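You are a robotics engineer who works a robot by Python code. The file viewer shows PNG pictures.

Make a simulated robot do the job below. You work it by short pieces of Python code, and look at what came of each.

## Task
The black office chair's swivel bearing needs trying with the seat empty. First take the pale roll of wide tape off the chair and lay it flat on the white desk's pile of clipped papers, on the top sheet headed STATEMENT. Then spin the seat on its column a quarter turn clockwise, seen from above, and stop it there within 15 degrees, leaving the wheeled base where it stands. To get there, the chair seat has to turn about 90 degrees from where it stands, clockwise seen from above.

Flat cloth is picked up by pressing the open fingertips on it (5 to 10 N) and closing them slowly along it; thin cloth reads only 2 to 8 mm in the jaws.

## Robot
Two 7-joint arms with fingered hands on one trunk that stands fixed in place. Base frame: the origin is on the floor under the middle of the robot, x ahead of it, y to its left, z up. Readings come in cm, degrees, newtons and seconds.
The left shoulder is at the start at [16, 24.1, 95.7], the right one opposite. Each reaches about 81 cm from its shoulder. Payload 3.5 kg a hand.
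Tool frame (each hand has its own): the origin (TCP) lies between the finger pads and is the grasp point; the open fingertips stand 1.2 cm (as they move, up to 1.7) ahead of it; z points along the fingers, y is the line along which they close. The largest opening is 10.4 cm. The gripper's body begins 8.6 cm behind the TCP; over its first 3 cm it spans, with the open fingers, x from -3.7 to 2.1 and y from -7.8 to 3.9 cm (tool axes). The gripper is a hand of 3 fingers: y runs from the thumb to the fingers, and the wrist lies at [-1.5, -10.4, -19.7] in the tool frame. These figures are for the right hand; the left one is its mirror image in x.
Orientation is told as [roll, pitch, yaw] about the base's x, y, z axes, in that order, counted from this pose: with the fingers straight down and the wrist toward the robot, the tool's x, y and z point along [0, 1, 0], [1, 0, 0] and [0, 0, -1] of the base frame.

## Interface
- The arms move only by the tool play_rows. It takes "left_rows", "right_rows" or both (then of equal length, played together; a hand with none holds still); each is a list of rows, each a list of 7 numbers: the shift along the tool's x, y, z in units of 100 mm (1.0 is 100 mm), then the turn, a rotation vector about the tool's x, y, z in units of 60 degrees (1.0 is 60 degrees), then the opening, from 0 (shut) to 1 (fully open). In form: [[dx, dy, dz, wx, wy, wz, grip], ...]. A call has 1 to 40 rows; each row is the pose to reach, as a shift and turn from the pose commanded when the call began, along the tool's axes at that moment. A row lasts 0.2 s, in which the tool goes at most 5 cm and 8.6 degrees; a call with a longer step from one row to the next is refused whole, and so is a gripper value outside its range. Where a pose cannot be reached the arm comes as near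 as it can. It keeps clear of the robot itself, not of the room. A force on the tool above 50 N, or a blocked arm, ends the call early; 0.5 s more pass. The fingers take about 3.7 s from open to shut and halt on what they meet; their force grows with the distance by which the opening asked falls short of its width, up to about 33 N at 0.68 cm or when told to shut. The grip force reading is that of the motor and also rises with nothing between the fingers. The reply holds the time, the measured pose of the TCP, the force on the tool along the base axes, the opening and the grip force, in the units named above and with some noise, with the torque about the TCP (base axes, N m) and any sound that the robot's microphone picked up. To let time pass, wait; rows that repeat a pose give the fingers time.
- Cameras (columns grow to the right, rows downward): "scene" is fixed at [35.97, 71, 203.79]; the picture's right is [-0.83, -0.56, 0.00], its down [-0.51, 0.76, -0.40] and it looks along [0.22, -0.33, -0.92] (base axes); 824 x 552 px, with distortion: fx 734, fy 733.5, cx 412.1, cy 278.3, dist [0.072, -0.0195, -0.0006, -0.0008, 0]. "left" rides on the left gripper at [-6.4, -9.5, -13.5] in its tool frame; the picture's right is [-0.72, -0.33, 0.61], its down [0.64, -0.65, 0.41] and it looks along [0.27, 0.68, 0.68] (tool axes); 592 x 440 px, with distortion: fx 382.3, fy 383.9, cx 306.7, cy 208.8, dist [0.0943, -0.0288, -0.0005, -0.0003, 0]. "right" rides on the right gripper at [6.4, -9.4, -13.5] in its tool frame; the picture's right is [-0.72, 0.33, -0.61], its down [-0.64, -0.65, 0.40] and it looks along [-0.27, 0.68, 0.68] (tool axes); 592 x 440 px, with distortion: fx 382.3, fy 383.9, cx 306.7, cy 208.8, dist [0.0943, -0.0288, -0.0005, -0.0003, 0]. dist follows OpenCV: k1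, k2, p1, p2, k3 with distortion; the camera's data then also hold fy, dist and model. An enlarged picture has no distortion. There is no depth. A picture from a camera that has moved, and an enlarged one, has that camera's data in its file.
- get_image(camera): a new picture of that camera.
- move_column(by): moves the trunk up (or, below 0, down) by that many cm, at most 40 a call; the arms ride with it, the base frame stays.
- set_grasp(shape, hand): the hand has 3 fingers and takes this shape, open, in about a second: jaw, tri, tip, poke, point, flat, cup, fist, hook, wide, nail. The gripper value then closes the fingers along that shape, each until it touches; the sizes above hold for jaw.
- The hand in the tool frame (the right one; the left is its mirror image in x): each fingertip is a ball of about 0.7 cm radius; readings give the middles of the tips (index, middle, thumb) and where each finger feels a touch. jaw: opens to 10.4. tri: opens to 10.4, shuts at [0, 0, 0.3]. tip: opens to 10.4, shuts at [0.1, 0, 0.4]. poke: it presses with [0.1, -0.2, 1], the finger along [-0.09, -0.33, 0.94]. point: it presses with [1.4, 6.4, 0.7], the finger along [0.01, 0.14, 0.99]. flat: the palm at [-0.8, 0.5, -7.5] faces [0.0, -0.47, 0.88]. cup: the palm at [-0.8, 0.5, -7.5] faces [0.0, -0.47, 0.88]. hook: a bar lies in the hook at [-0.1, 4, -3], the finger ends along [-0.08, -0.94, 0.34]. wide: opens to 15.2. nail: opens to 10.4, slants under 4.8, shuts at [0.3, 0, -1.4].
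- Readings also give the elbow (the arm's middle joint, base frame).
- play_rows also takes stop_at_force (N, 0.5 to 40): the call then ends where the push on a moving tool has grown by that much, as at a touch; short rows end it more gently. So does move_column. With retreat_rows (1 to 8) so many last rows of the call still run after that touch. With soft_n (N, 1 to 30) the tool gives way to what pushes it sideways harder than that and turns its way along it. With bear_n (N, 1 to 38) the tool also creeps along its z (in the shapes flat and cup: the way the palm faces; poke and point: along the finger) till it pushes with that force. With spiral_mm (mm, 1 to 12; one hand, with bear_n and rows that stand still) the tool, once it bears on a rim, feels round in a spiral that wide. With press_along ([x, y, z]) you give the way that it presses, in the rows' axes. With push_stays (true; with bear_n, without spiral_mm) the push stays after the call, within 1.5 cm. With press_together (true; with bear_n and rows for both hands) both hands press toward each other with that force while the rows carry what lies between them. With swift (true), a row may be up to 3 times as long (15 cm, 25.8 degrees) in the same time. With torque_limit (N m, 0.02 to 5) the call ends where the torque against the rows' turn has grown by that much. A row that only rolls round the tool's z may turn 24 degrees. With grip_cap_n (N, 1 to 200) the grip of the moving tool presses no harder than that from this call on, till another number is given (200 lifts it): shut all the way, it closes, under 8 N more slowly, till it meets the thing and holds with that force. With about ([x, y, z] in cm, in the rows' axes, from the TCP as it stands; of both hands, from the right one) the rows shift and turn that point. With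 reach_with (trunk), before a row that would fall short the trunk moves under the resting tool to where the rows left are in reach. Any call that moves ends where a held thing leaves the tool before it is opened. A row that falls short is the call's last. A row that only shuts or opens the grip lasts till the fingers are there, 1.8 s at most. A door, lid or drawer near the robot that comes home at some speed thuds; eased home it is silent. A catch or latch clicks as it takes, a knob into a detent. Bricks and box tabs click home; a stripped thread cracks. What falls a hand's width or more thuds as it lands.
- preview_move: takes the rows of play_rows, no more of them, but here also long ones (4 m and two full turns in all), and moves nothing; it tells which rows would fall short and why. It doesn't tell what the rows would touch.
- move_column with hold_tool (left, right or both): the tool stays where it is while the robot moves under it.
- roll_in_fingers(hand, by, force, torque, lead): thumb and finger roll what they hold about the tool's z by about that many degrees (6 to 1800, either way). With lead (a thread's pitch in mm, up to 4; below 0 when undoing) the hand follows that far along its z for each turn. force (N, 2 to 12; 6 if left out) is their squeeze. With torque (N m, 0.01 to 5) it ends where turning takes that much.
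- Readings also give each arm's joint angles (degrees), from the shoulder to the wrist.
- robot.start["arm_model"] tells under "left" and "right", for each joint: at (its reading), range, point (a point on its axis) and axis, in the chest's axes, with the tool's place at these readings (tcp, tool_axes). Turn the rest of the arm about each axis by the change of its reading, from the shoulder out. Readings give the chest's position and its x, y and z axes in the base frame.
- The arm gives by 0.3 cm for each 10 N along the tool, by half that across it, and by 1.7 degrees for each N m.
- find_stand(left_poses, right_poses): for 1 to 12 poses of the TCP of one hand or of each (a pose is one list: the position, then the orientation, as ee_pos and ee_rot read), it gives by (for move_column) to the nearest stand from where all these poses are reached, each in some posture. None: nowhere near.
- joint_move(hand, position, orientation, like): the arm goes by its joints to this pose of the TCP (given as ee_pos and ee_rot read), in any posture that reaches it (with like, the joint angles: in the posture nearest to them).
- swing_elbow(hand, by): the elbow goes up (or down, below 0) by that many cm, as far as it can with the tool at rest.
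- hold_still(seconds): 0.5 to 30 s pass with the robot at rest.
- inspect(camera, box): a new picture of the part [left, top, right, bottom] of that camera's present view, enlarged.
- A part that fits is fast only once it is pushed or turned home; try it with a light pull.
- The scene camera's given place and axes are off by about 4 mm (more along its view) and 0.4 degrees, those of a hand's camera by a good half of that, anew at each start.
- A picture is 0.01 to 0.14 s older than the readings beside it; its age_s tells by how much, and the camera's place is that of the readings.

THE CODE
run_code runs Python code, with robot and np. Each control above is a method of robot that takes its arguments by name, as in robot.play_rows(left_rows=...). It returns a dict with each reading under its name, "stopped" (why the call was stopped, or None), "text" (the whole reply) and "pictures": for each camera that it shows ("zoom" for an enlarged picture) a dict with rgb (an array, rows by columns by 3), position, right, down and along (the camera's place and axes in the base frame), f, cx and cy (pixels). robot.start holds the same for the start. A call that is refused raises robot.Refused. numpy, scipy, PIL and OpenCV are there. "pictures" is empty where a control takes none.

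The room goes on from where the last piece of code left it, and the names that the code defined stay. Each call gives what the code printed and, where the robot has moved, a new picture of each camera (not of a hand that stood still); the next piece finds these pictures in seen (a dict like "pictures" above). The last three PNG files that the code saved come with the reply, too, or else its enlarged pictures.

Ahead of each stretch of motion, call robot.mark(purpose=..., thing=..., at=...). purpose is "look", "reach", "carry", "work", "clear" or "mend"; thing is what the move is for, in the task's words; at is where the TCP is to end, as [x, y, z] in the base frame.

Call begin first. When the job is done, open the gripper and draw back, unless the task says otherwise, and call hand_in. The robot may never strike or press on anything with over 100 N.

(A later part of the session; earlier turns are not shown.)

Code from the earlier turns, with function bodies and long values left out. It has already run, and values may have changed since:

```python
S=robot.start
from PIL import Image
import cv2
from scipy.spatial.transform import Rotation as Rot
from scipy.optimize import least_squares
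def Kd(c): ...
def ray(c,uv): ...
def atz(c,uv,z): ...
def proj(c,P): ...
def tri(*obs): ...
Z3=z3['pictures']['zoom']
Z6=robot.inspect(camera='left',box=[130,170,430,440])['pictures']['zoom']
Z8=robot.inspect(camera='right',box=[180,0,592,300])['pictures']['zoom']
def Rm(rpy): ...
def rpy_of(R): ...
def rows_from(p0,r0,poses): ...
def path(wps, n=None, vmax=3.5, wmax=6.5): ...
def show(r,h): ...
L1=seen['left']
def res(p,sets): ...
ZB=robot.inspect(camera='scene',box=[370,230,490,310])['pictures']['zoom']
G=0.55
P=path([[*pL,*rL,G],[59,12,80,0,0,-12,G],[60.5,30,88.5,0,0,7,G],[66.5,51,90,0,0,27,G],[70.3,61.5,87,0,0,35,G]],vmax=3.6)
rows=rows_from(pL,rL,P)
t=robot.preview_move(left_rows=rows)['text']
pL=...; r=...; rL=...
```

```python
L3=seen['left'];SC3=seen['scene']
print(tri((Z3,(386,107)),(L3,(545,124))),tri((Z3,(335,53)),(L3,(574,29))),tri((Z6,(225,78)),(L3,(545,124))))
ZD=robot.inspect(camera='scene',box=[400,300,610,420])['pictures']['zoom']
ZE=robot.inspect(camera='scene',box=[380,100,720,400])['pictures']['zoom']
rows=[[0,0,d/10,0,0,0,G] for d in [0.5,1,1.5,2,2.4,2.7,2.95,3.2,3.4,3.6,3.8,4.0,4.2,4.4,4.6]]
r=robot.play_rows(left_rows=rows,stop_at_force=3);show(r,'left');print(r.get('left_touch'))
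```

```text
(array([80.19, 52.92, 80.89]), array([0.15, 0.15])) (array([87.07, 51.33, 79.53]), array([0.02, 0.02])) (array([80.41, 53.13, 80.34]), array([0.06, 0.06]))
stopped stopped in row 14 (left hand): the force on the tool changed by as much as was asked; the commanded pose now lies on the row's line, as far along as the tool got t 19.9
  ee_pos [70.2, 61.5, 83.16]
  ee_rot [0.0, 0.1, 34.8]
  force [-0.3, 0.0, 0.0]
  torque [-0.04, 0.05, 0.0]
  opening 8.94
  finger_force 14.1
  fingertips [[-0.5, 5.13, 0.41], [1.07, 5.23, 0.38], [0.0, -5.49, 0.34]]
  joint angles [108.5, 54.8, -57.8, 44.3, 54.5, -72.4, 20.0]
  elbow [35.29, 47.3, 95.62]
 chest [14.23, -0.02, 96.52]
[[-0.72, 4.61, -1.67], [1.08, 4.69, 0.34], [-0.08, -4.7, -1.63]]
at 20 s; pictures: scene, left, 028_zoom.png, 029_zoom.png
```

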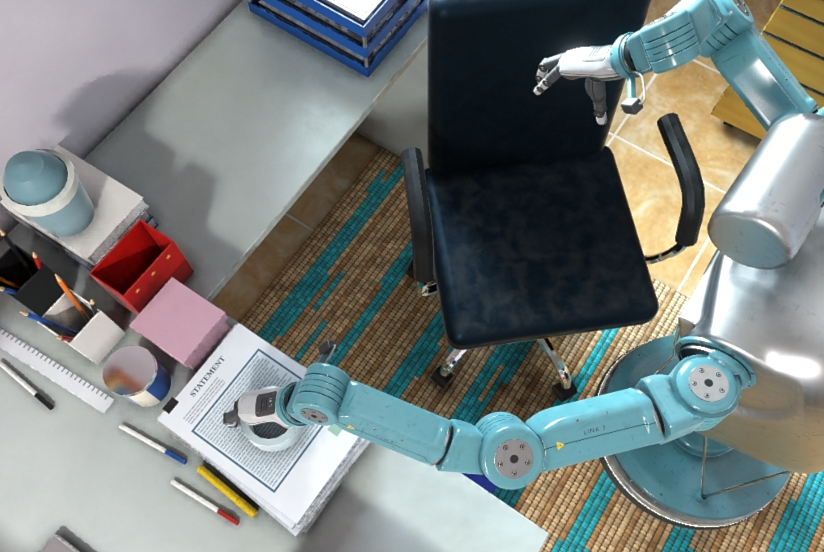

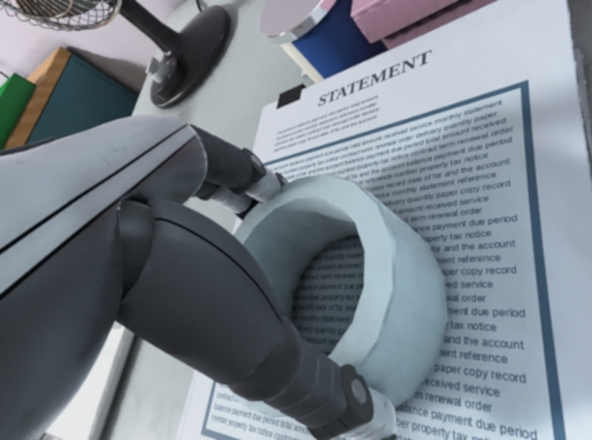

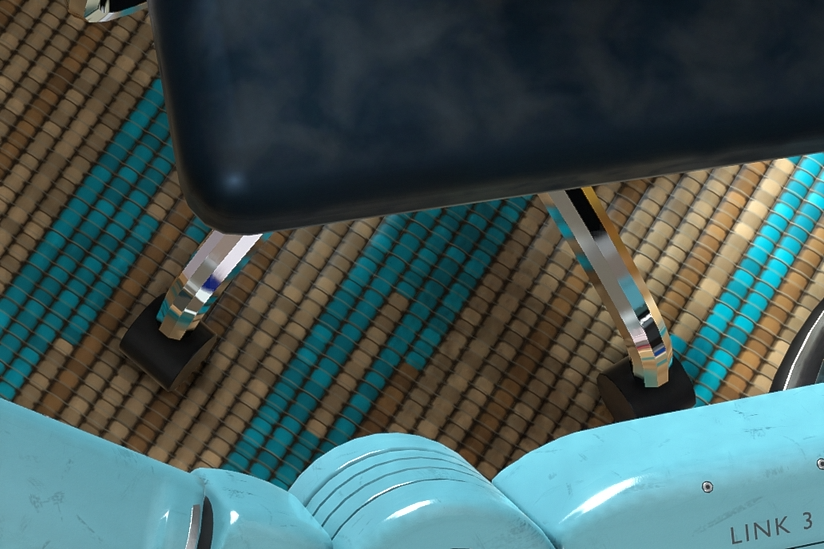

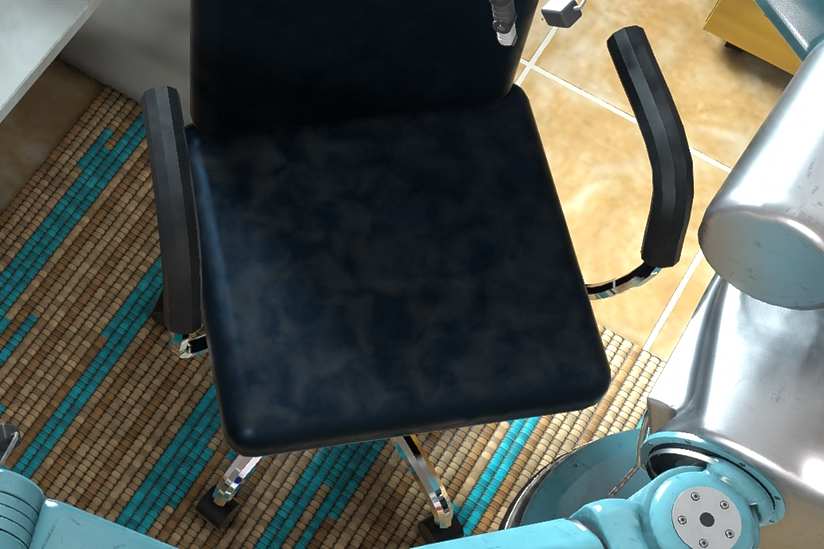

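```python
for z in (5,6,7):
    a=atz(ZD,(172,333),z);b=atz(ZD,(656,381),z)
    m=(a+b)/2;d=np.linalg.norm(a-b);u=(a-b)/d;n=np.array([u[1],-u[0],0])
    print(z,a,b,'R',d/2/np.sin(np.radians(36)),'centre',m+n*d/2/np.tan(np.radians(36)))
print('third',atz(ZB,(283,305),3))
AM=S['arm_model']
def fk(h,q):
    m=AM[h];R=np.eye(3);t=np.zeros(3);pts=[]
    for a0,p,ax,a in zip(m['at'],m['point'],m['axis'],q):
        p=np.array(p);ax=np.array(ax)/np.linalg.norm(ax)
        pts.append(R@p+t)
        Rj=Rot.from_rotvec(ax*np.radians(a-a0)).as_matrix()
        t=t+R@(p-Rj@p);R=R@Rj
    return R@np.array(m['tcp'])+t,R@np.array(m['tool_axes']).T,np.array(pts)
def ik(h,p,Rt,q0,cp,Rc=np.eye(3),wmid=0.002):
    rg=np.array(AM[h]['range']);mid=rg.mean(1)
    def e(q):
        P,R,_=fk(h,q)
        return np.r_[Rc@P+cp-p,Rot.from_matrix((Rc@R)@Rt.T).as_rotvec()*30,(q-q0)*0.004,(q-mid)*wmid*0.3]
    s=least_squares(e,np.clip(q0,rg[:,0]+.1,rg[:,1]-.1),bounds=(rg[:,0],rg[:,1]))
    return s.x,np.linalg.norm(s.fun[:6])
C=np.array([54.7,-7.5])
def rotc(p,a,C):
    c,s=np.cos(np.radians(a)),np.sin(np.radians(a));d=np.array(p[:2])-C
    return np.r_[C+[c*d[0]-s*d[1],s*d[0]+c*d[1]],p[2]]
g0=np.array([60.5,-39,96.5])
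for H in (120,130,138):
    q=np.array(S['right_joint angles']);cp=np.array([0,0,H]);print('H',H)
    for k in np.linspace(0,1,5):
        q,e=ik('right',np.array([56,-7,H+5])*(1-k)+g0*k,Rm([0,0,-48*k]),q,cp)
    for a in range(0,-91,-15):
        q,e=ik('right',rotc(g0,a,C),Rm([0,0,-48+a]),q,cp);pts=fk('right',q)[2]+cp
        print(a,q.round(0),round(e,2),'elbow',pts[3].round(0),'wrist',pts[5].round(0),'tcp',rotc(g0,a,C).round(0))
print(robot.find_stand(right_poses=[[*map(float,rotc(g0,a,C)),0,0,-48+a] for a in range(0,-91,-15)])['text'])
```

```text
5 [60.14 19.07  5.  ] [29.96  3.04  5.  ] R 29.07560791566869 centre [56.08 -9.72  5.  ]
6 [60.02 19.34  6.  ] [29.99  3.38  6.  ] R 28.929344985361986 centre [55.98 -9.31  6.  ]
7 [59.9 19.6  7. ] [30.02  3.73  7.  ] R 28.783082055055296 centre [55.88 -8.9   7.  ]
third [85.19 -1.99  3.  ]
H 120
0 [ 77.  41. -74.  69.  43. -83.  75.] 0.0 elbow [ 26. -42. 115.] wrist [ 52. -32. 116.] tcp [ 60. -39.  96.]
-15 [  72.   51.  -72.   91.   42. -100.   96.] 0.0 elbow [ 22. -46. 114.] wrist [ 46. -31. 116.] tcp [ 52. -39.  96.]
-30 [  73.   56.  -75.  108.   50. -115.  121.] 0.0 elbow [ 21. -48. 115.] wrist [ 40. -28. 116.] tcp [ 44. -38.  96.]
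-45 [  94.   55. -103.  121.   73. -115.  156.] 0.01 elbow [ 22. -47. 121.] wrist [ 36. -23. 116.] tcp [ 37. -34.  96.]
-60 [  97.   52. -104.  122.   89. -115.  172.] 4.77 elbow [ 23. -46. 122.] wrist [ 35. -21. 117.] tcp [ 30. -28.  96.]
-75 [ 138.    6. -147.  117.  141.  -74.  172.] 7.37 elbow [ 24. -26. 141.] wrist [ 34. -10. 119.] tcp [ 26. -21.  96.]
-90 [ 146.  -11. -147.  121.  164.  -63.  172.] 8.06 elbow [ 20. -17. 143.] wrist [ 30.  -5. 119.] tcp [ 23. -13.  96.]
H 130
0 [ 68.  38. -76.  61.  38. -72.  79.] 0.0 elbow [ 26. -40. 121.] wrist [ 52. -32. 116.] tcp [ 60. -39.  96.]
-15 [ 62.  48. -74.  85.  36. -90. 101.] 0.0 elbow [ 22. -45. 120.] wrist [ 46. -31. 116.] tcp [ 52. -39.  96.]
-30 [  56.   52.  -71.  102.   38. -107.  122.] 0.0 elbow [ 20. -46. 119.] wrist [ 40. -28. 116.] tcp [ 44. -38.  96.]
-45 [  64.   53.  -86.  114.   53. -115.  153.] 0.01 elbow [ 21. -46. 121.] wrist [ 36. -23. 116.] tcp [ 37. -34.  96.]
-60 [  67.   50.  -90.  117.   67. -115.  172.] 3.97 elbow [ 22. -45. 121.] wrist [ 34. -21. 116.] tcp [ 30. -28.  96.]
-75 [  54.   47.  -76.  110.   70. -115.  172.] 12.48 elbow [ 21. -44. 117.] wrist [ 36. -21. 114.] tcp [ 26. -21.  96.]
-90 [ 113.   -0. -147.   97.  148.  -72.  172.] 13.37 elbow [ 31. -22. 140.] wrist [ 39.  -7. 118.] tcp [ 23. -13.  96.]
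H 138
0 [ 62.  31. -77.  47.  35. -60.  80.] 0.0 elbow [ 26. -37. 126.] wrist [ 52. -32. 116.] tcp [ 60. -39.  96.]
-15 [ 55.  43. -75.  75.  30. -80. 103.] 0.0 elbow [ 22. -42. 125.] wrist [ 46. -31. 116.] tcp [ 52. -39.  96.]
-30 [ 48.  48. -72.  93.  31. -98. 123.] 0.0 elbow [ 19. -45. 124.] wrist [ 40. -28. 116.] tcp [ 44. -38.  96.]
-45 [  40.   46.  -68.  105.   33. -114.  144.] 0.0 elbow [ 17. -44. 121.] wrist [ 36. -23. 116.] tcp [ 37. -34.  96.]
-60 [  48.   44.  -82.  109.   51. -115.  172.] 1.75 elbow [ 20. -43. 123.] wrist [ 33. -19. 116.] tcp [ 30. -28.  96.]
-75 [  31.   38.  -63.  104.   47. -115.  172.] 9.27 elbow [ 16. -41. 117.] wrist [ 33. -19. 113.] tcp [ 26. -21.  96.]
-90 [ -17.  -23.  -16.  110.  -52. -115.  134.] 8.16 elbow [ -3. -12. 111.] wrist [ 24.  -7. 112.] tcp [ 23. -13.  96.]
by: 10.0
at 20 s; pictures: scene
```

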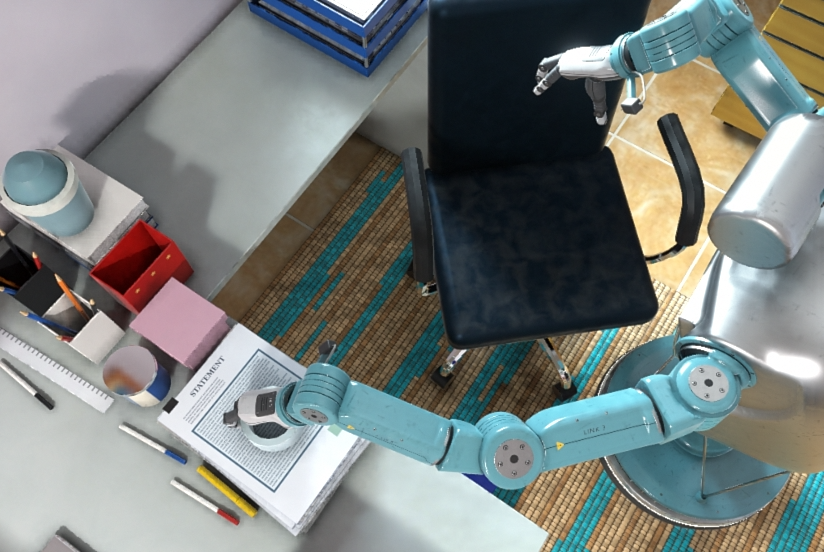

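```python
import time
C=np.array([55.9,-9.1])
def rodr(ax,a):
    K=np.array([[0,-ax[2],ax[1]],[ax[2],0,-ax[0]],[-ax[1],ax[0],0]]);return np.eye(3)+np.sin(a)*K+(1-np.cos(a))*K@K
MM={h:(np.array(AM[h]['at']),np.array(AM[h]['point']),np.array(AM[h]['axis'])/np.linalg.norm(AM[h]['axis'],axis=1)[:,None],np.array(AM[h]['tcp']),np.array(AM[h]['tool_axes']).T,np.array(AM[h]['range'])) for h in AM}
def fkj(h,q):
    at,pt,ax,tcp,ta,rg=MM[h];R=np.eye(3);t=np.zeros(3);P=[];A=[]
    for i in range(7):
        P.append(R@pt[i]+t);A.append(R@ax[i])
        Rj=rodr(ax[i],np.radians(q[i]-at[i]));t=t+R@(pt[i]-Rj@pt[i]);R=R@Rj
    P=np.array(P);A=np.array(A);T=R@tcp+t
    return T,R@ta,P,np.r_[np.cross(A,T-P).T,A.T*30]
def ik2(h,p,Rt,q,cp,it=25,gain=1.0):
    rg=MM[h][5];q=np.array(q,float)
    for k in range(it):
        T,R,P,J=fkj(h,q)
        e=np.r_[p-cp-T,cv2.Rodrigues(Rt@R.T)[0][:,0]*30]
        Ji=J.T@np.linalg.inv(J@J.T+1.0*np.eye(6))
        g=np.exp(-(q-rg[:,0])/15)-np.exp(-(rg[:,1]-q)/15)
        nv=np.linalg.svd(J)[2][-1]
        dq=np.degrees(Ji@e)+(nv*(nv@g)*8*gain if k<it-4 else 0)
        q=np.clip(q+dq*min(1,15/max(1e-6,abs(dq).max())),rg[:,0],rg[:,1])
    return q,np.linalg.norm(e),np.minimum(q-rg[:,0],rg[:,1]-q).min(),P+cp
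t0=time.time();out=[]
for H in (120,130,140):
  for roll in (-30,-15,0,15,30):
    for pitch in (0,15):
      for nm,q0 in (('same',[68,38,-76,61,38,-72,79]),('flip',[68,38,-76,61,-142,72,-101])):
        q=q0;cp=np.array([0,0,H]);E=[];Mg=[]
        for a in range(0,-91,-10):
            q,e,m,Pp=ik2('right',rotc(g0,a,C),Rm([roll,pitch,-48+a]),q,cp,it=18);E.append(e);Mg.append(m)
        out.append((nm,H,roll,pitch,round(max(E),2),round(min(Mg),1),q.round(0),Pp[3].round(0),Pp[5].round(0)))
for o in sorted(out,key=lambda o:(o[0],o[4]>0.2,-o[5],o[4])):print(o)
print(time.time()-t0)
```

```text
('flip', 120, 15, 15, np.float64(0.0), np.float64(4.5), array([ 108.,   18., -112.,  129.,  -71.,   88.,   69.]), array([ 30., -31., 128.]), array([ 26.,  -5., 117.]))
('flip', 130, 30, 15, np.float64(0.0), np.float64(4.3), array([  88.,    6., -120.,  120.,  -90.,   95.,   87.]), array([ 32., -25., 128.]), array([ 23.,  -1., 115.]))
('flip', 130, 30, 0, np.float64(0.0), np.float64(3.7), array([  89.,   -1., -124.,  107.,  -77.,   98.,   74.]), array([ 32., -21., 128.]), array([ 26.,   2., 113.]))
('flip', 120, 30, 0, np.float64(0.0), np.float64(2.2), array([ 109.,   -1., -120.,  115.,  -60.,   96.,   70.]), array([ 31., -21., 129.]), array([ 26.,   2., 113.]))
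('flip', 140, 30, 15, np.float64(0.0), np.float64(2.1), array([  68.,    8., -121.,  106., -109.,   98.,   81.]), array([ 30., -26., 127.]), array([ 23.,  -1., 115.]))
('flip', 120, 30, 15, np.float64(1.29), np.float64(0.0), array([ 109.,    6., -116.,  127.,  -72.,   91.,   84.]), array([ 31., -24., 129.]), array([ 23.,  -1., 115.]))
('flip', 140, 30, 0, np.float64(2.92), np.float64(0.0), array([  70.,   -0., -124.,   92.,  -93.,  100.,   69.]), array([ 30., -21., 128.]), array([ 26.,   2., 113.]))
('flip', 120, -30, 15, np.float64(119.45), np.float64(0.0), array([  78.,  -23.,  -95.,    2., -128.,  104., -122.]), array([ 28., -10., 114.]), array([ 54.,  -0., 109.]))
('flip', 120, -15, 15, np.float64(127.87), np.float64(0.0), array([ 170.,  -23.,  -12.,    2.,  -56.,  115., -172.]), array([  4., -12., 148.]), array([ 10.,  -1., 173.]))
('flip', 140, -15, 0, np.float64(132.88), np.float64(0.0), array([ 170.,  -23.,   -9.,    2.,  -58.,  115., -172.]), array([  4., -12., 168.]), array([ 10.,  -1., 193.]))
('flip', 130, -15, 15, np.float64(134.15), np.float64(0.0), array([ 170.,  -23.,   -8.,    2.,  -57.,  115., -172.]), array([  4., -12., 158.]), array([ 10.,  -1., 183.]))
('flip', 140, -15, 15, np.float64(134.37), np.float64(0.0), array([ 170.,  -23.,  -13.,    2.,  -58.,  115., -172.]), array([  4., -12., 168.]), array([ 10.,  -1., 193.]))
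('flip', 130, -30, 0, np.float64(137.24), np.float64(0.0), array([ 170.,  -23.,    5.,    2.,  -41.,   90., -172.]), array([  4., -12., 158.]), array([ 10.,  -1., 183.]))
('flip', 130, -30, 15, np.float64(137.47), np.float64(0.0), array([ 170.,  -23.,   -9.,    2.,  -54.,  115., -172.]), array([  4., -12., 158.]), array([ 10.,  -1., 183.]))
('flip', 140, -30, 0, np.float64(137.48), np.float64(0.0), array([ 170.,  -23.,  -16.,    2.,  -54.,  115., -172.]), array([  4., -12., 168.]), array([ 10.,  -1., 193.]))
('flip', 140, -30, 15, np.float64(137.83), np.float64(0.0), array([ 170.,  -23.,  -11.,    2.,  -54.,  115., -172.]), array([  4., -12., 168.]), array([ 10.,  -1., 193.]))
('flip', 140, 0, 15, np.float64(139.87), np.float64(0.0), array([ 170.,  -23.,  -24.,    2.,  -73.,  115., -172.]), array([  4., -11., 167.]), array([ 10.,  -1., 193.]))
('same', 140, 30, 15, np.float64(0.0), np.float64(0.2), array([ -17.,  -23.,  -27.,  106.,  -62., -109.,  161.]), array([ -3., -11., 113.]), array([ 23.,  -1., 115.]))
('same', 120, -30, 0, np.float64(0.44), np.float64(0.0), array([ 121.,   15., -143.,  106.,  155.,  -78.,  172.]), array([ 28., -30., 133.]), array([ 39., -13., 114.]))
('same', 140, 30, 0, np.float64(3.29), np.float64(0.0), array([  -9.,  -23.,  -24.,   92.,  -69., -115.,  157.]), array([  1., -11., 113.]), array([ 26.,   0., 111.]))
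('same', 120, -15, 0, np.float64(4.57), np.float64(0.0), array([ 133.,   -0., -147.,  112.,  161.,  -67.,  172.]), array([ 26., -22., 139.]), array([ 35.,  -8., 117.]))
('same', 140, 15, 15, np.float64(5.71), np.float64(0.0), array([ -13.,  -23.,  -21.,  111.,  -52., -115.,  146.]), array([ -2., -11., 113.]), array([ 25.,  -5., 117.]))
('same', 130, -15, 0, np.float64(9.18), np.float64(0.0), array([ 117.,   -4., -147.,  106.,  155.,  -57.,  172.]), array([ 30., -21., 141.]), array([ 35.,  -6., 118.]))
('same', 120, 0, 0, np.float64(9.32), np.float64(0.0), array([ 142.,  -17., -147.,  115.,  164.,  -61.,  172.]), array([ 22., -14., 141.]), array([ 31.,  -3., 117.]))
('same', 130, 30, 15, np.float64(9.67), np.float64(0.0), array([ -15.,  -23.,  -33.,  120.,  -76., -115.,  143.]), array([ -3., -11., 103.]), array([ 22.,  -2., 113.]))
('same', 120, 0, 15, np.float64(13.88), np.float64(0.0), array([ 150.,  -13., -147.,  129.,  164.,  -41.,  172.]), array([ 19., -16., 144.]), array([ 27.,  -7., 119.]))
('same', 140, 15, 0, np.float64(16.32), np.float64(0.0), array([  -5.,  -23.,  -16.,   96.,  -65., -115.,  142.]), array([  2., -12., 112.]), array([ 29.,  -4., 113.]))
('same', 130, 30, 0, np.float64(17.87), np.float64(0.0), array([  -9.,  -23.,  -28.,  107.,  -88., -115.,  136.]), array([  0., -11., 103.]), array([ 26.,  -1., 109.]))
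('same', 120, 15, 0, np.float64(24.35), np.float64(0.0), array([ 150.,  -23., -147.,  117.,  164.,  -57.,  172.]), array([ 18., -11., 142.]), array([ 29.,  -2., 118.]))
('same', 140, 0, 0, np.float64(24.45), np.float64(0.0), array([  17.,    1.,  -41.,  103.,   12., -115.,  172.]), array([ 13., -23., 112.]), array([ 32.,  -4., 121.]))
('same', 130, 0, 0, np.float64(27.11), np.float64(0.0), array([  99.,   16., -126.,  113.,  114.,  -81.,  172.]), array([ 32., -30., 132.]), array([ 32.,  -7., 117.]))
('same', 130, 0, 15, np.float64(35.25), np.float64(0.0), array([  31.,   20.,  -55.,  137.,   53., -115.,  172.]), array([ 19., -32., 106.]), array([ 23., -10., 122.]))
('same', 130, 15, 15, np.float64(37.93), np.float64(0.0), array([  -2.,  -23.,  -42.,  138.,  -65., -115.,  133.]), array([  5., -11., 103.]), array([ 18.,  -5., 127.]))
('same', 120, 15, 15, np.float64(39.08), np.float64(0.0), array([ 119.,   20., -119.,  135.,  113.,  -80.,  172.]), array([ 29., -32., 132.]), array([ 24.,  -8., 119.]))
('same', 120, 30, 0, np.float64(43.27), np.float64(0.0), array([ 157.,  -23., -146.,  120.,  164.,  -54.,  172.]), array([ 16., -11., 144.]), array([ 28.,  -2., 120.]))
('same', 120, 30, 15, np.float64(58.22), np.float64(0.0), array([ -13.,  -23.,  -59.,  133., -101., -115.,  124.]), array([ -0., -10.,  93.]), array([  8.,   1., 118.]))
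('same', 130, 15, 0, np.float64(58.68), np.float64(0.0), array([  41.,    8.,  -72.,  144.,   58., -115.,  172.]), array([ 23., -25., 108.]), array([ 15.,  -5., 125.]))
('same', 120, -15, 15, np.float64(107.98), np.float64(0.0), array([ 170.,  -23.,  -48.,    2.,   81., -112., -172.]), array([  5., -10., 147.]), array([ 11.,  -1., 172.]))
('same', 130, -30, 15, np.float64(113.56), np.float64(0.0), array([ 170.,  -23.,  -41.,    2.,   86., -109., -172.]), array([  5., -11., 157.]), array([ 11.,  -1., 183.]))
('same', 140, -30, 15, np.float64(118.13), np.float64(0.0), array([ 170.,  -23.,  -42.,    2.,   84., -105., -172.]), array([  5., -10., 167.]), array([ 11.,  -1., 193.]))
('same', 120, -30, 15, np.float64(119.51), np.float64(0.0), array([ 170.,  -23.,  -48.,    2.,   80., -108., -172.]), array([  5., -10., 147.]), array([ 11.,  -1., 172.]))
('same', 130, -15, 15, np.float64(122.5), np.float64(0.0), array([ 170.,  -23.,  -49.,    2.,   79., -109., -172.]), array([  5., -10., 157.]), array([ 11.,  -1., 182.]))
('same', 130, -30, 0, np.float64(122.52), np.float64(0.0), array([ 122.,  147.,  105.,    2.,  164., -115., -133.]), array([-21., -38., 116.]), array([-41., -55., 105.]))
('same', 140, -30, 0, np.float64(124.31), np.float64(0.0), array([ 170.,  -23.,  -36.,    2.,   84., -115., -172.]), array([  4., -11., 167.]), array([ 10.,  -1., 193.]))
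('same', 140, -15, 0, np.float64(130.97), np.float64(0.0), array([ 170.,  147.,  106.,    2.,  158., -115.,  -77.]), array([ -2., -38., 113.]), array([ -6., -55.,  91.]))
('same', 140, -15, 15, np.float64(132.49), np.float64(0.0), array([ 170.,  -23.,  -45.,    2.,   82., -112., -172.]), array([  5., -10., 167.]), array([ 11.,  -1., 193.]))
('same', 140, 0, 15, np.float64(146.15), np.float64(0.0), array([ 170.,  -23.,  -48.,    2.,   82., -100., -172.]), array([  5., -10., 167.]), array([ 11.,  -1., 192.]))
1.7127444744110107
at 20 s; pictures: none, as the robot has not moved
```

```python
for o in sorted(out,key=lambda o:(o[4]>0.2,-o[5],o[4]))[:14]:print(o[0],o[1],o[2],o[3],float(o[4]),float(o[5]),o[6],o[7],o[8])
for H,roll,pitch in ((130,0,0),(135,0,8)):
    q=[68,38,-76,61,-142,72,-101];cp=np.array([0,0,H])
    for a in range(0,-91,-15):
        q,e,m,Pp=ik2('right',rotc(g0,a,C),Rm([roll,pitch,-48+a]),q,cp,it=18);print(H,a,q.round(0),round(e,2),Pp[3].round(0),Pp[5].round(0))
```

```text
flip 130 0 15 0.0 17.3 [  85.   28. -109.  123.  -88.   87.   53.] [ 30. -36. 126.] [ 29.  -9. 118.]
flip 140 0 0 0.0 17.2 [  71.   17. -114.   96.  -87.   91.   41.] [ 30. -30. 129.] [ 33.  -6. 116.]
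flip 140 15 15 0.0 16.1 [  66.   19. -112.  111. -110.   95.   65.] [ 28. -31. 127.] [ 26.  -5. 117.]
flip 130 -15 0 0.0 13.5 [  88.   24. -115.  105.  -66.   88.   28.] [ 30. -34. 128.] [ 36.  -9. 116.]
flip 130 0 0 0.0 12.9 [  89.   18. -116.  109.  -72.   90.   45.] [ 32. -31. 128.] [ 33.  -6. 116.]
flip 140 15 0 0.0 12.3 [  72.    9. -119.   96.  -92.   95.   57.] [ 30. -26. 129.] [ 29.  -2. 115.]
flip 120 0 15 0.0 12.1 [ 106.   28. -110.  128.  -68.   85.   51.] [ 29. -36. 127.] [ 29.  -9. 118.]
flip 130 15 15 0.0 10.9 [  87.   18. -114.  123.  -92.   92.   71.] [ 31. -31. 127.] [ 26.  -5. 117.]
flip 120 -15 0 0.0 10.3 [ 106.   25. -117.  112.  -50.   90.   28.] [ 30. -34. 127.] [ 36.  -9. 116.]
flip 120 0 0 0.0 9.7 [ 108.   18. -117.  115.  -55.   90.   43.] [ 30. -31. 128.] [ 33.  -6. 116.]
flip 130 15 0 0.0 9.0 [  90.    9. -120.  109.  -75.   93.   61.] [ 32. -26. 129.] [ 29.  -2. 115.]
flip 120 -30 0 0.0 7.4 [ 103.   30. -118.  106.  -44.   91.   12.] [ 29. -37. 125.] [ 39. -13. 114.]
flip 120 15 0 0.0 6.8 [ 109.    9. -118.  116.  -58.   92.   57.] [ 31. -26. 129.] [ 29.  -2. 115.]
flip 120 15 15 0.0 4.5 [ 108.   18. -112.  129.  -71.   88.   69.] [ 30. -31. 128.] [ 26.  -5. 117.]
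130 0 [  72.   38.  -84.   61. -138.   70.  -98.] 0.0 [ 26. -40. 122.] [ 52. -32. 116.]
130 -15 [  73.   48.  -90.   84. -137.   85.  -74.] 0.0 [ 23. -45. 123.] [ 47. -31. 116.]
130 -30 [  76.   52.  -97.  100. -131.   98.  -50.] 0.0 [ 22. -46. 125.] [ 41. -27. 116.]
130 -45 [  82.   50. -107.  111. -117.  105.  -22.] 0.0 [ 23. -45. 126.] [ 37. -23. 116.]
130 -60 [  89.   41. -117.  116. -100.  103.    6.] 0.0 [ 27. -42. 128.] [ 34. -18. 116.]
130 -75 [  90.   29. -118.  116.  -84.   97.   29.] 0.0 [ 30. -37. 129.] [ 33. -12. 116.]
130 -90 [  88.   18. -115.  109.  -73.   92.   46.] 0.0 [ 31. -31. 128.] [ 33.  -6. 116.]
135 0 [  68.   31.  -80.   43. -130.   63. -110.] 0.0 [ 28. -37. 125.] [ 54. -34. 117.]
135 -15 [  66.   46.  -85.   74. -132.   77.  -80.] 0.0 [ 23. -44. 126.] [ 48. -33. 117.]
135 -30 [  66.   53.  -90.   93. -130.   89.  -54.] 0.0 [ 21. -46. 127.] [ 42. -30. 117.]
135 -45 [  68.   53.  -96.  107. -124.   97.  -28.] 0.0 [ 21. -47. 127.] [ 37. -26. 117.]
135 -60 [  72.   48. -104.  115. -113.  101.    1.] 0.0 [ 23. -44. 127.] [ 33. -20. 117.]
135 -75 [  75.   37. -109.  117. -101.   97.   28.] 0.0 [ 27. -40. 127.] [ 31. -14. 117.]
135 -90 [  75.   24. -109.  112.  -90.   92.   48.] 0.0 [ 30. -34. 127.] [ 31.  -7. 117.]
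at 20 s; pictures: none, as the robot has not moved
```

```python
robot.mark(purpose='clear',thing='pale roll of wide tape',at=[43,57,93])
pL,rL=np.array(r['left_ee_pos']),[0,0,35]
P=[(pL,rL,0.85)]+path([[*pL,*rL,.85],[70,61.5,88,*rL,.85],[64,60.5,92,*rL,.85],[43,57,93,*rL,.85]],vmax=3.2)
rows=rows_from(pL,rL,P);t=robot.preview_move(left_rows=rows)['text'];print(len(rows),t)
if 'every row' in t:
    r=robot.play_rows(left_rows=rows[:1]);show(r,'left');print(r.get('left_touch'))
    if r['left_opening']>11.3:
        r=robot.play_rows(left_rows=rows[1:]);show(r,'left')
```

```text
15 every row is in reach
left fingertips at the last pose, as now bent (base frame): [[47.4, 59.5, 92.5], [46.6, 60.9, 92.5], [38.5, 53.8, 92.6]]
stopped None t 21.6
  ee_pos [70.21, 61.52, 83.14]
  ee_rot [0.0, 0.0, 34.8]
  force [-0.7, 0.3, -0.6]
  torque [0.0, -0.04, -0.02]
  opening 12.91
  finger_force 0.0
  fingertips [[-0.51, 7.19, -0.49], [1.15, 7.25, -0.41], [-0.01, -7.23, -0.6]]
  joint angles [108.4, 54.9, -57.7, 44.5, 54.5, -72.3, 20.1]
  elbow [35.29, 47.3, 95.62]
 chest [14.24, -0.02, 96.52]
None
stopped None t 24.8
  ee_pos [43.05, 56.99, 92.87]
  ee_rot [0.0, -0.2, 34.9]
  force [-0.1, -0.2, 0.9]
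  torque [0.0, 0.0, 0.0]
  opening 12.95
  finger_force 0.0
  fingertips [[-0.51, 7.19, -0.49], [1.15, 7.25, -0.41], [-0.01, -7.23, -0.6]]
  joint angles [111.3, 106.1, -54.0, 112.1, 79.4, -92.7, 37.4]
  elbow [9.86, 53.75, 97.44]
 chest [14.24, -0.02, 96.49]
at 25 s; pictures: scene, left
```

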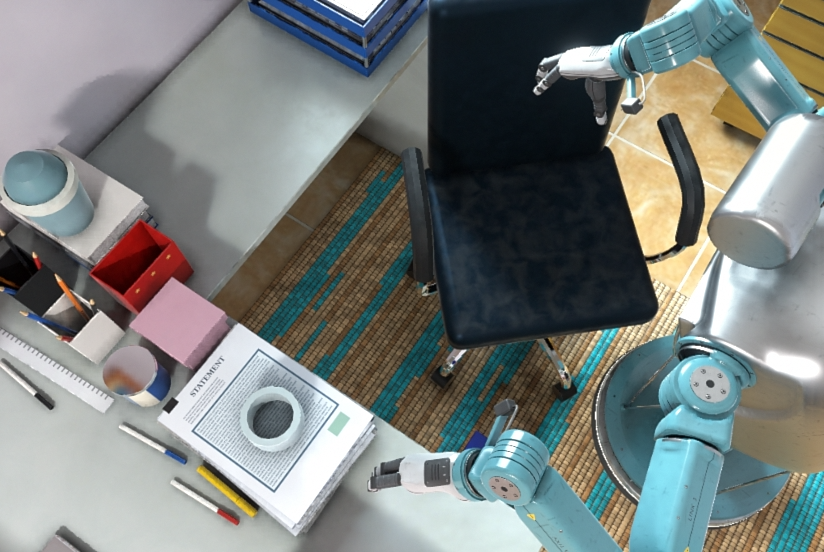

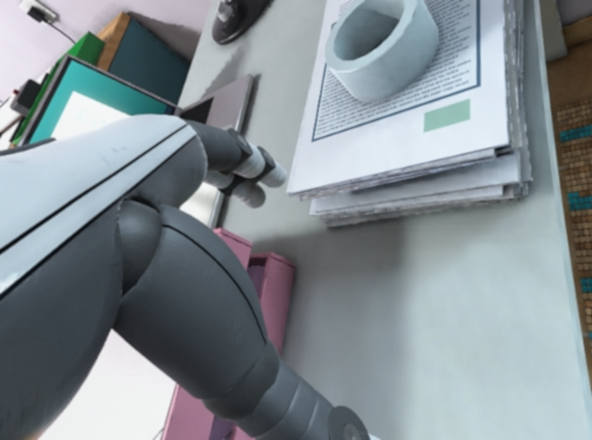

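```python
SC4=seen['scene']
robot.mark(purpose='reach',thing="black office chair's backrest",at=[60.5,-39,96.5])
r=robot.move_column(by=39);print(r['text'])
```

```text
time_s: 30.6
left_ee_pos: [42.83, 56.88, 131.81]
left_ee_rot: [0.0, 0.1, 34.9]
left_force: [0.3, 0.1, 0.3]
left_torque: [0.0, -0.01, 0.0]
left_opening: 12.95
left_finger_force: 0.1
left_shape: wide
left_fingertips: [[-0.51, 7.19, -0.49], [1.15, 7.25, -0.41], [-0.01, -7.23, -0.6]]
left_joint angles: [69.0, 78.4, -29.7, 92.3, 60.6, -98.6, 34.5]
left_elbow: [11.18, 53.24, 134.42]
right_ee_pos: [56.19, -6.77, 140.66]
right_ee_rot: [-0.1, 0.3, 0.0]
right_force: [0.0, 0.6, 0.2]
right_torque: [0.0, 0.0, 0.04]
right_opening: 10.36
right_finger_force: 0.0
right_shape: jaw
right_fingertips: [[0.66, 5.8, 0.32], [-1.07, 5.93, 0.45], [0.04, -5.86, 0.16]]
right_joint angles: [101.7, 6.0, -49.1, 65.8, 47.7, -108.1, 42.6]
right_elbow: [32.93, -25.1, 142.38]
trunk travel left (down, up): [-44.9, 30.5]
chest position: [1.37, -0.03, 135.55]
chest axes: [[0.9992, 0.0, -0.039], [0.0, 1.0, 0.0002], [0.039, -0.0002, 0.9992]]
at 31 s; pictures: scene, right, left
```

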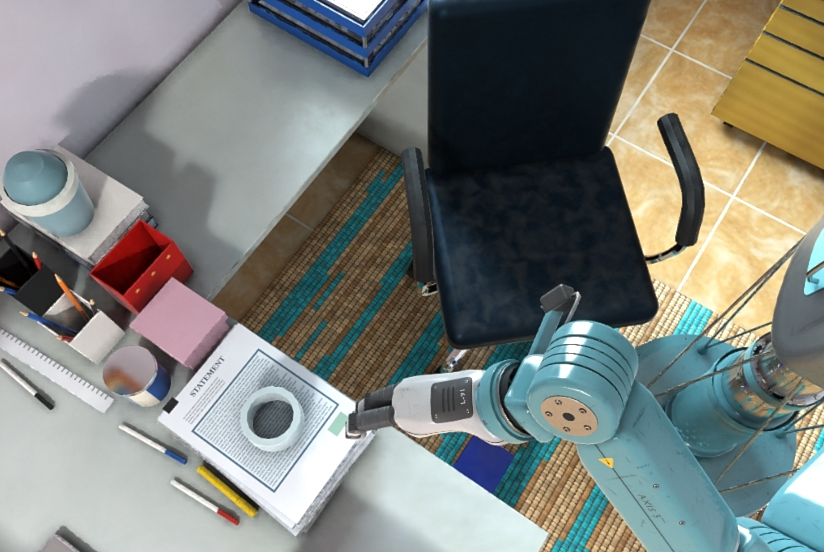

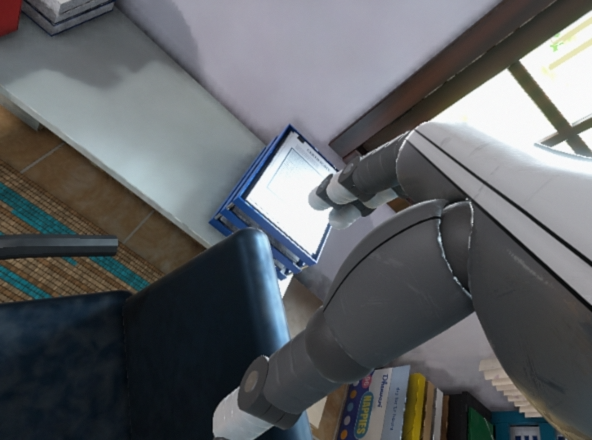

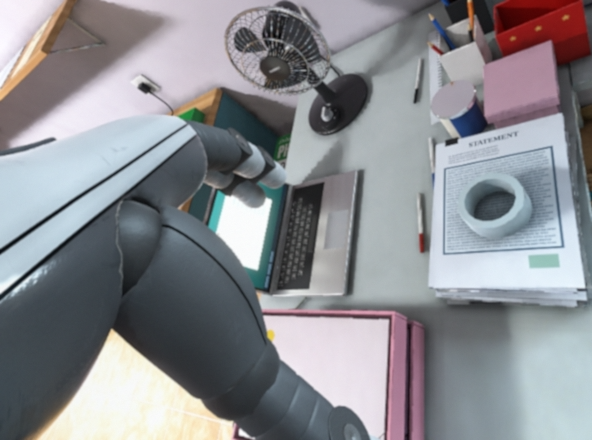

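```python
R1=seen['right'];SC5=seen['scene'];rT=r
for uv,z in [((635,402),12),((703,350),12),((703,497),12),((805,238),95),((805,238),105),((772,335),95),((772,335),100),((790,265),110),((790,265),120)]:print(uv,atz(SC5,uv,z))
ZF=robot.inspect(camera='right',box=[100,200,400,440])['pictures']['zoom']
ZG=robot.inspect(camera='scene',box=[380,0,720,200])['pictures']['zoom']
ZH=robot.inspect(camera='scene',box=[600,200,824,520])['pictures']['zoom']
```

```text
(635, 402) [13.52 -1.04 12.  ]
(703, 350) [  4.96 -24.09  12.  ]
(703, 497) [-11.09  11.13  12.  ]
(805, 238) [13.06 -9.51 95.  ]
(805, 238) [ 15.16  -2.11 105.  ]
(772, 335) [10.78  9.   95.  ]
(772, 335) [ 11.93  11.85 100.  ]
(790, 265) [ 16.29   6.63 110.  ]
(790, 265) [ 18.39  13.5  120.  ]
at 31 s; pictures: 040_zoom.png, 041_zoom.png, 042_zoom.png
```

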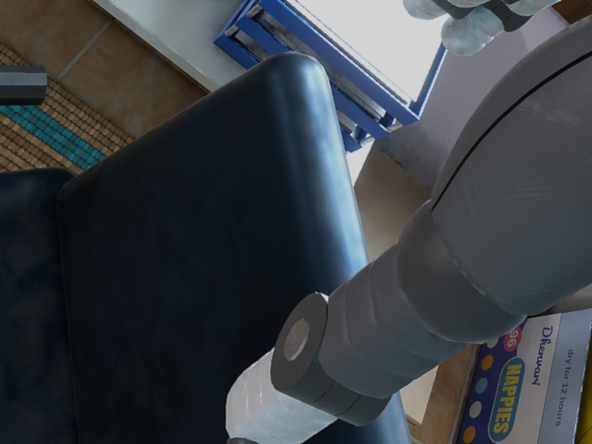

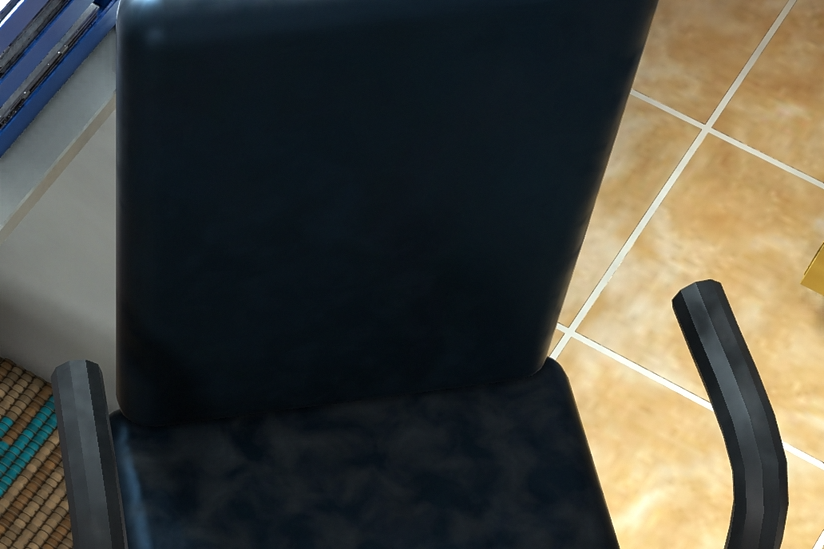

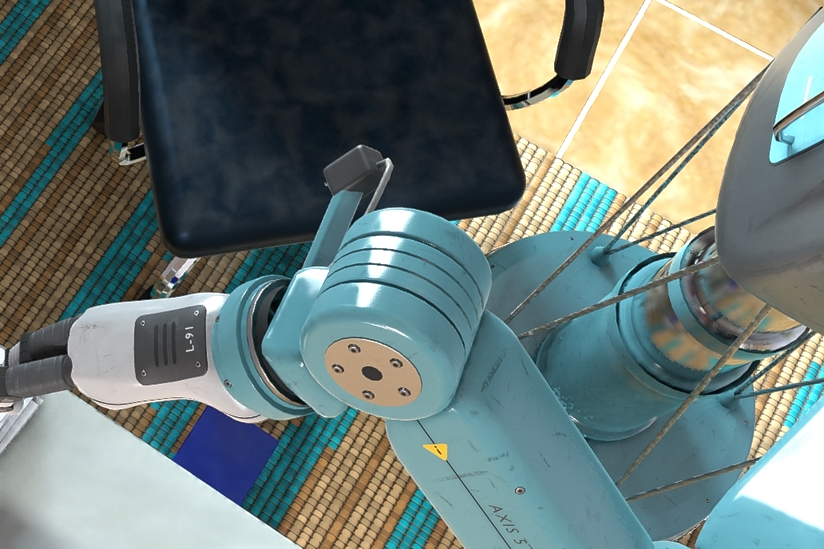

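```python
sil=[(ZF,[(76,177),(140,138),(200,100),(250,70),(272,57),(290,52),(310,56),(324,70),(333,100),(345,150),(356,200),(368,258),(402,400),(410,438)]),
     (Z8,[(32,349),(105,299),(180,250),(260,199),(320,160),(345,146),(362,143),(380,150),(390,168)]),
     (ZG,[(120,3),(117,30),(116,150),(116,300),(117,400),(657,2),(631,90),(594,205),(558,322),(549,355)])]
def frame(p):
    phi,rec,u0,v0,zt,hw,ht,rr=p
    fwd=np.array([np.cos(np.radians(phi)),np.sin(np.radians(phi)),0]);lat=np.array([fwd[1],-fwd[0],0])
    up=np.array([0,0,1.])*np.cos(np.radians(rec))-fwd*np.sin(np.radians(rec));nf=np.cross(up,lat)
    top=np.r_[C,zt]-fwd*u0+lat*v0
    return top,lat,nf,up
def sdf(p,X):
    phi,rec,u0,v0,zt,hw,ht,rr=p;top,lat,nf,up=frame(p)
    D=X-(top-up*30);q=np.abs(np.c_[D@lat,D@nf,D@up])-(np.array([hw,ht,30])-rr)
    return np.linalg.norm(np.maximum(q,0),axis=1)+np.minimum(q.max(1),0)-rr
def mkrays(sil): return [ray(c,uv) for c,pts in sil for uv in pts]
ts=np.arange(10,200,0.15)
def rs(p,rays): return [sdf(p,o+ts[:,None]*v).min() for o,v in rays]+[0.3*max(0,p[7]-p[6])*10,0.2*(p[0]-132.4)]
fb=least_squares(rs,[132,8,27,0,101,22,3.5,2.8],args=(mkrays(sil),),diff_step=1e-3,x_scale=1.0);print(fb.x,np.std(fb.fun));print(fb.fun)
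top,lat,nf,up=frame(fb.x);print(top,lat,nf,up)
for v in (-10,-12,-14,-16):
    g=top+lat*v-up*4.5
    q=[68,38,-76,61,-142,72,-101];cp=np.array(rT['chest position'])
    res_=[]
    for a in range(0,-91,-15):
        q,e,m,Pp=ik2('right',rotc(g,a,C),Rm([0,6,-47.6+a]),q,cp,it=18);res_.append((round(float(e),1),round(float(m)),round(float(q[3]))))
    print(v,g,rotc(g,-90,C),'fingers end',rotc(g-nf*7.4,-90,C),res_)
cn=top+lat*(-fb.x[5]+fb.x[7])-up*fb.x[7]-nf*(fb.x[6]-fb.x[7]);print('corner radius',np.linalg.norm(cn[:2]-C)+fb.x[7],rotc(cn,-90,C))
```

```text
[133.04   7.    26.54  -0.35 100.4   21.4    3.5    2.64] 0.09383390751210041
[-0.08 -0.07  0.06  0.02 -0.01  0.13 -0.02 -0.06  0.09  0.12  0.07 -0.06  0.04 -0.03 -0.09  0.11  0.09 -0.01 -0.03 -0.05  0.09  0.16 -0.32 -0.15 -0.07  0.03
  0.05 -0.02 -0.07  0.04 -0.06 -0.02  0.1   0.    0.13]
[ 73.76 -28.74 100.4 ] [0.73 0.68 0.  ] [-0.68  0.73  0.12] [ 0.08 -0.09  0.99]
-10 [ 66.07 -35.16  95.93] [ 29.84 -19.27  95.93] fingers end [ 24.47 -24.29  95.03] [(1.2, 0, 2), (142.3, 0, 2), (124.7, 0, 2), (130.5, 0, 2), (117.9, 0, 2), (115.1, 0, 2), (132.5, 0, 2)]
-12 [ 64.61 -36.53  95.93] [ 28.47 -17.81  95.93] fingers end [ 23.1  -22.83  95.03] [(0.0, 17, 19), (0.0, 31, 62), (0.0, 29, 83), (0.0, 20, 97), (0.0, 16, 107), (0.0, 17, 111), (0.0, 22, 110)]
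-14 [ 63.15 -37.89  95.93] [ 27.11 -16.35  95.93] fingers end [ 21.74 -21.36  95.03] [(0.0, 33, 36), (0.0, 30, 68), (0.0, 28, 88), (0.0, 19, 102), (0.0, 15, 111), (0.0, 17, 114), (0.0, 23, 112)]
-16 [ 61.69 -39.26  95.93] [ 25.74 -14.89  95.93] fingers end [ 20.37 -19.9   95.03] [(0.0, 32, 45), (0.0, 29, 74), (0.0, 27, 93), (0.0, 18, 107), (0.0, 14, 115), (0.0, 17, 117), (0.0, 23, 113)]
corner radius 35.77844752422558 [ 23.07 -13.61  97.67]
at 31 s; pictures: none, as the robot has not moved
```

```python
g=top+lat*(-15.5)-up*4.5;pre=g+up*14
cp=np.array(rT['chest position']);Rc=np.array(rT['chest axes']).T
qg,e=ik('right',pre,Rm([0,7,-47]),np.array([80,33,-80,50,-128,72,-108.]),cp,Rc);print(g,pre,qg,e)
q0=np.array(rT['right_joint angles'])
for k in np.linspace(0,1,11):
    T,R,Pp=fk('right',q0*(1-k)+qg*k);T=Rc@T+cp
    a=np.array(rT['right_ee_pos']);u=(pre-a)/np.linalg.norm(pre-a)
    print(round(k,1),T,rpy_of(Rc@R),round(np.linalg.norm(np.cross(T-a,u)),1))
```

```text
[ 62.05 -38.92  95.93] [ 63.22 -40.17 109.83] [  82.95   36.41  -80.23   51.69 -125.59   75.13 -114.33] 0.00044626162442920907
0.0 [ 56.28  -6.83 140.77] [ 0.03  0.25 -0.05] 0.2
0.1 [ 65.13 -11.89 143.3 ] [-15.01 -20.03   6.95] 10.1
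0.2 [ 71.11 -17.47 148.11] [-45.45 -31.87  23.91] 19.2
0.3 [ 73.9  -20.98 153.85] [-83.84 -26.64  44.26] 25.9
0.4 [ 74.42 -20.77 158.13] [-116.58   -7.15   52.78] 28.8
0.5 [ 74.17 -17.24 158.31] [-147.     17.02   47.48] 27.2
0.6 [ 74.21 -12.99 152.68] [174.19  37.02  27.33] 22.5
0.7 [ 74.41 -11.66 141.67] [122.31  42.45  -6.29] 18.0
0.8 [ 73.51 -16.07 128.09] [ 74.59  31.94 -32.25] 15.1
0.9 [ 69.98 -26.48 116.21] [ 36.02  17.37 -43.28] 10.0
1.0 [ 63.22 -40.17 109.83] [  0.   7. -47.] 0.0
at 31 s; pictures: none, as the robot has not moved
```

```python
robot.mark(purpose='reach',thing="black office chair's backrest",at=[float(x) for x in g])
try:
    r=robot.joint_move(hand='right',position=[float(x) for x in pre],orientation=[0,7,-47],like=[float(x) for x in qg]);print(r['text'])
except robot.Refused as e: print('refused',e)
```

```text
time_s: 35.0
left_ee_pos: [42.86, 56.9, 131.83]
left_ee_rot: [0.0, 0.1, 34.9]
left_force: [-0.6, -0.7, -1.2]
left_torque: [0.01, -0.01, -0.01]
left_opening: 12.95
left_finger_force: 0.0
left_shape: wide
left_fingertips: [[-0.51, 7.19, -0.49], [1.15, 7.25, -0.41], [-0.01, -7.23, -0.6]]
left_joint angles: [69.1, 78.3, -29.5, 92.2, 60.5, -98.8, 34.4]
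left_elbow: [11.41, 53.15, 134.78]
right_ee_pos: [63.13, -40.25, 109.81]
right_ee_rot: [0.3, 7.2, -47.2]
right_force: [0.6, 0.2, -0.6]
right_torque: [0.0, 0.0, -0.01]
right_opening: 10.37
right_finger_force: 0.1
right_shape: jaw
right_fingertips: [[0.66, 5.8, 0.32], [-1.07, 5.93, 0.45], [0.04, -5.86, 0.16]]
right_joint angles: [83.3, 36.9, -81.0, 52.2, -124.9, 74.9, -113.8]
right_elbow: [29.05, -40.19, 131.97]
trunk travel left (down, up): [-44.9, 30.5]
chest position: [1.4, -0.01, 135.5]
chest axes: [[0.9992, 0.0, -0.0394], [0.0, 1.0, 0.0], [0.0394, 0.0, 0.9992]]
at 35 s; pictures: scene, right
```

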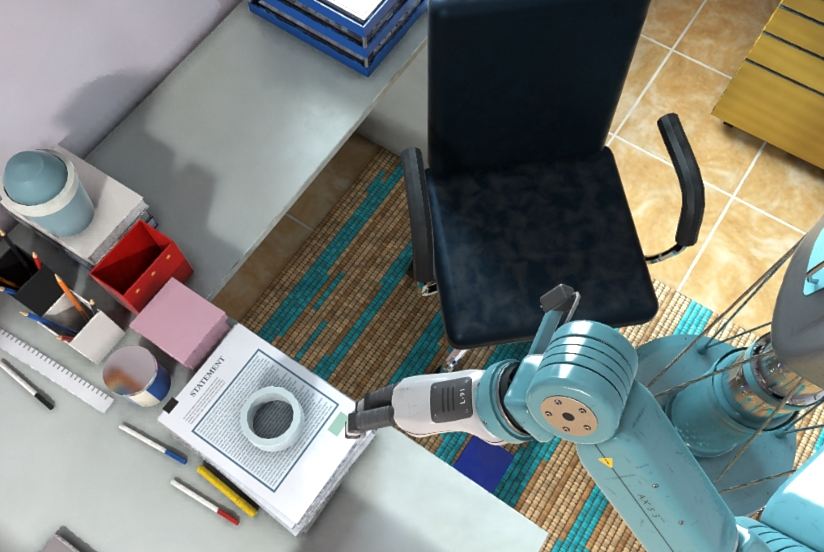

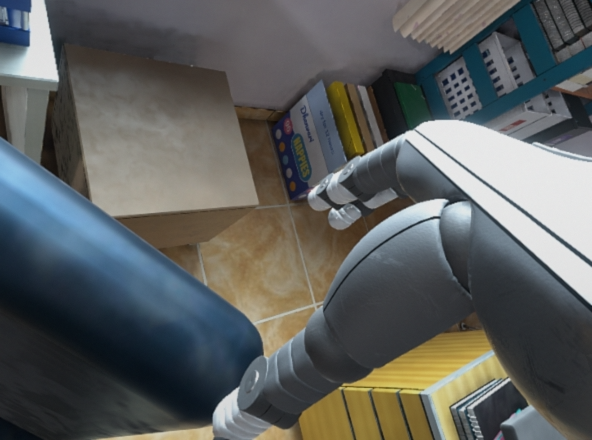

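```python
R2=seen['right']
ZI=robot.inspect(camera='right',box=[0,120,400,440])['pictures']['zoom']
sil2=sil+[(R2,[(2,139),(50,173),(100,208),(150,244),(200,280),(240,310),(256,326),(263,345),(105,438),(208,426)])]
rays2=mkrays(sil2)
foot=np.array([atz(ZF,uv,53.7) for uv in [(59,230),(65,300),(76,440)]]+[atz(L1,uv,53.7) for uv in [(330,185),(440,123),(560,58)]]+[atz(ZG,uv,53.7) for uv in [(300,405),(480,383)]])
print(foot)
for use in (0,1):
    fb2=least_squares(lambda p:np.r_[rs(p,rays2),use*0.3*sdf(p,foot)],fb.x,diff_step=1e-3);print(fb2.x,np.std(fb2.fun),sdf(fb2.x,foot))
    top,lat,nf,up=frame(fb2.x);print('grip',top+lat*(-15.5)-up*4.5,'rear face',top+lat*(-15.5)-up*4.5-nf*fb2.x[6])
im=R2['rgb'].copy()
for dn,du,col in [(0,0,(255,0,0)),(fb2.x[6],-fb2.x[7],(0,255,0)),(-fb2.x[6],-fb2.x[7],(255,255,0)),(fb2.x[6]-fb2.x[7],0,(255,0,255))]:
    for u_,v_ in proj(R2,[top+lat*v+nf*dn+up*du for v in np.arange(-19,6,1.)]): cv2.circle(im,(int(u_),int(v_)),1,col,-1)
Image.fromarray(im).save('ov.png')
pR,rR=pre,[0,7,-47]
full=[(g,rR,1)]+[(rotc(g,a,C),[0,7,-47+a],1) for a in np.arange(-5,-101,-5)]
print(robot.preview_move(right_rows=rows_from(pR,rR,full))['text'])
```

```text
[[ 78.1  -11.46  53.7 ]
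 [ 71.76 -17.21  53.7 ]
 [ 60.1  -27.62  53.7 ]
 [ 76.56 -12.75  53.7 ]
 [ 68.71 -20.2   53.7 ]
 [ 62.48 -25.78  53.7 ]
 [ 70.42 -19.19  53.7 ]
 [ 57.07 -31.16  53.7 ]]
[132.6    6.99  26.36  -0.09 100.53  21.31   3.67   2.88] 0.08622729374962579 [ 0.15  0.21  0.44  0.24  0.08  0.18 -0.34 -0.11]
grip [ 61.9  -38.65  96.07] rear face [ 64.36 -41.33  95.62]
[132.6    7.03  26.36  -0.08 100.55  21.32   3.69   2.93] 0.09037422473377253 [ 0.09  0.16  0.38  0.18  0.02  0.12 -0.39 -0.17]
grip [ 61.9  -38.64  96.09] rear face [ 64.38 -41.34  95.64]
every row is in reach
right fingertips at the last pose, as now bent (base frame): [[21.0, -13.6, 94.9], [20.0, -12.2, 94.8], [30.4, -6.8, 96.5]]
at 35 s; pictures: scene, ov.png
```

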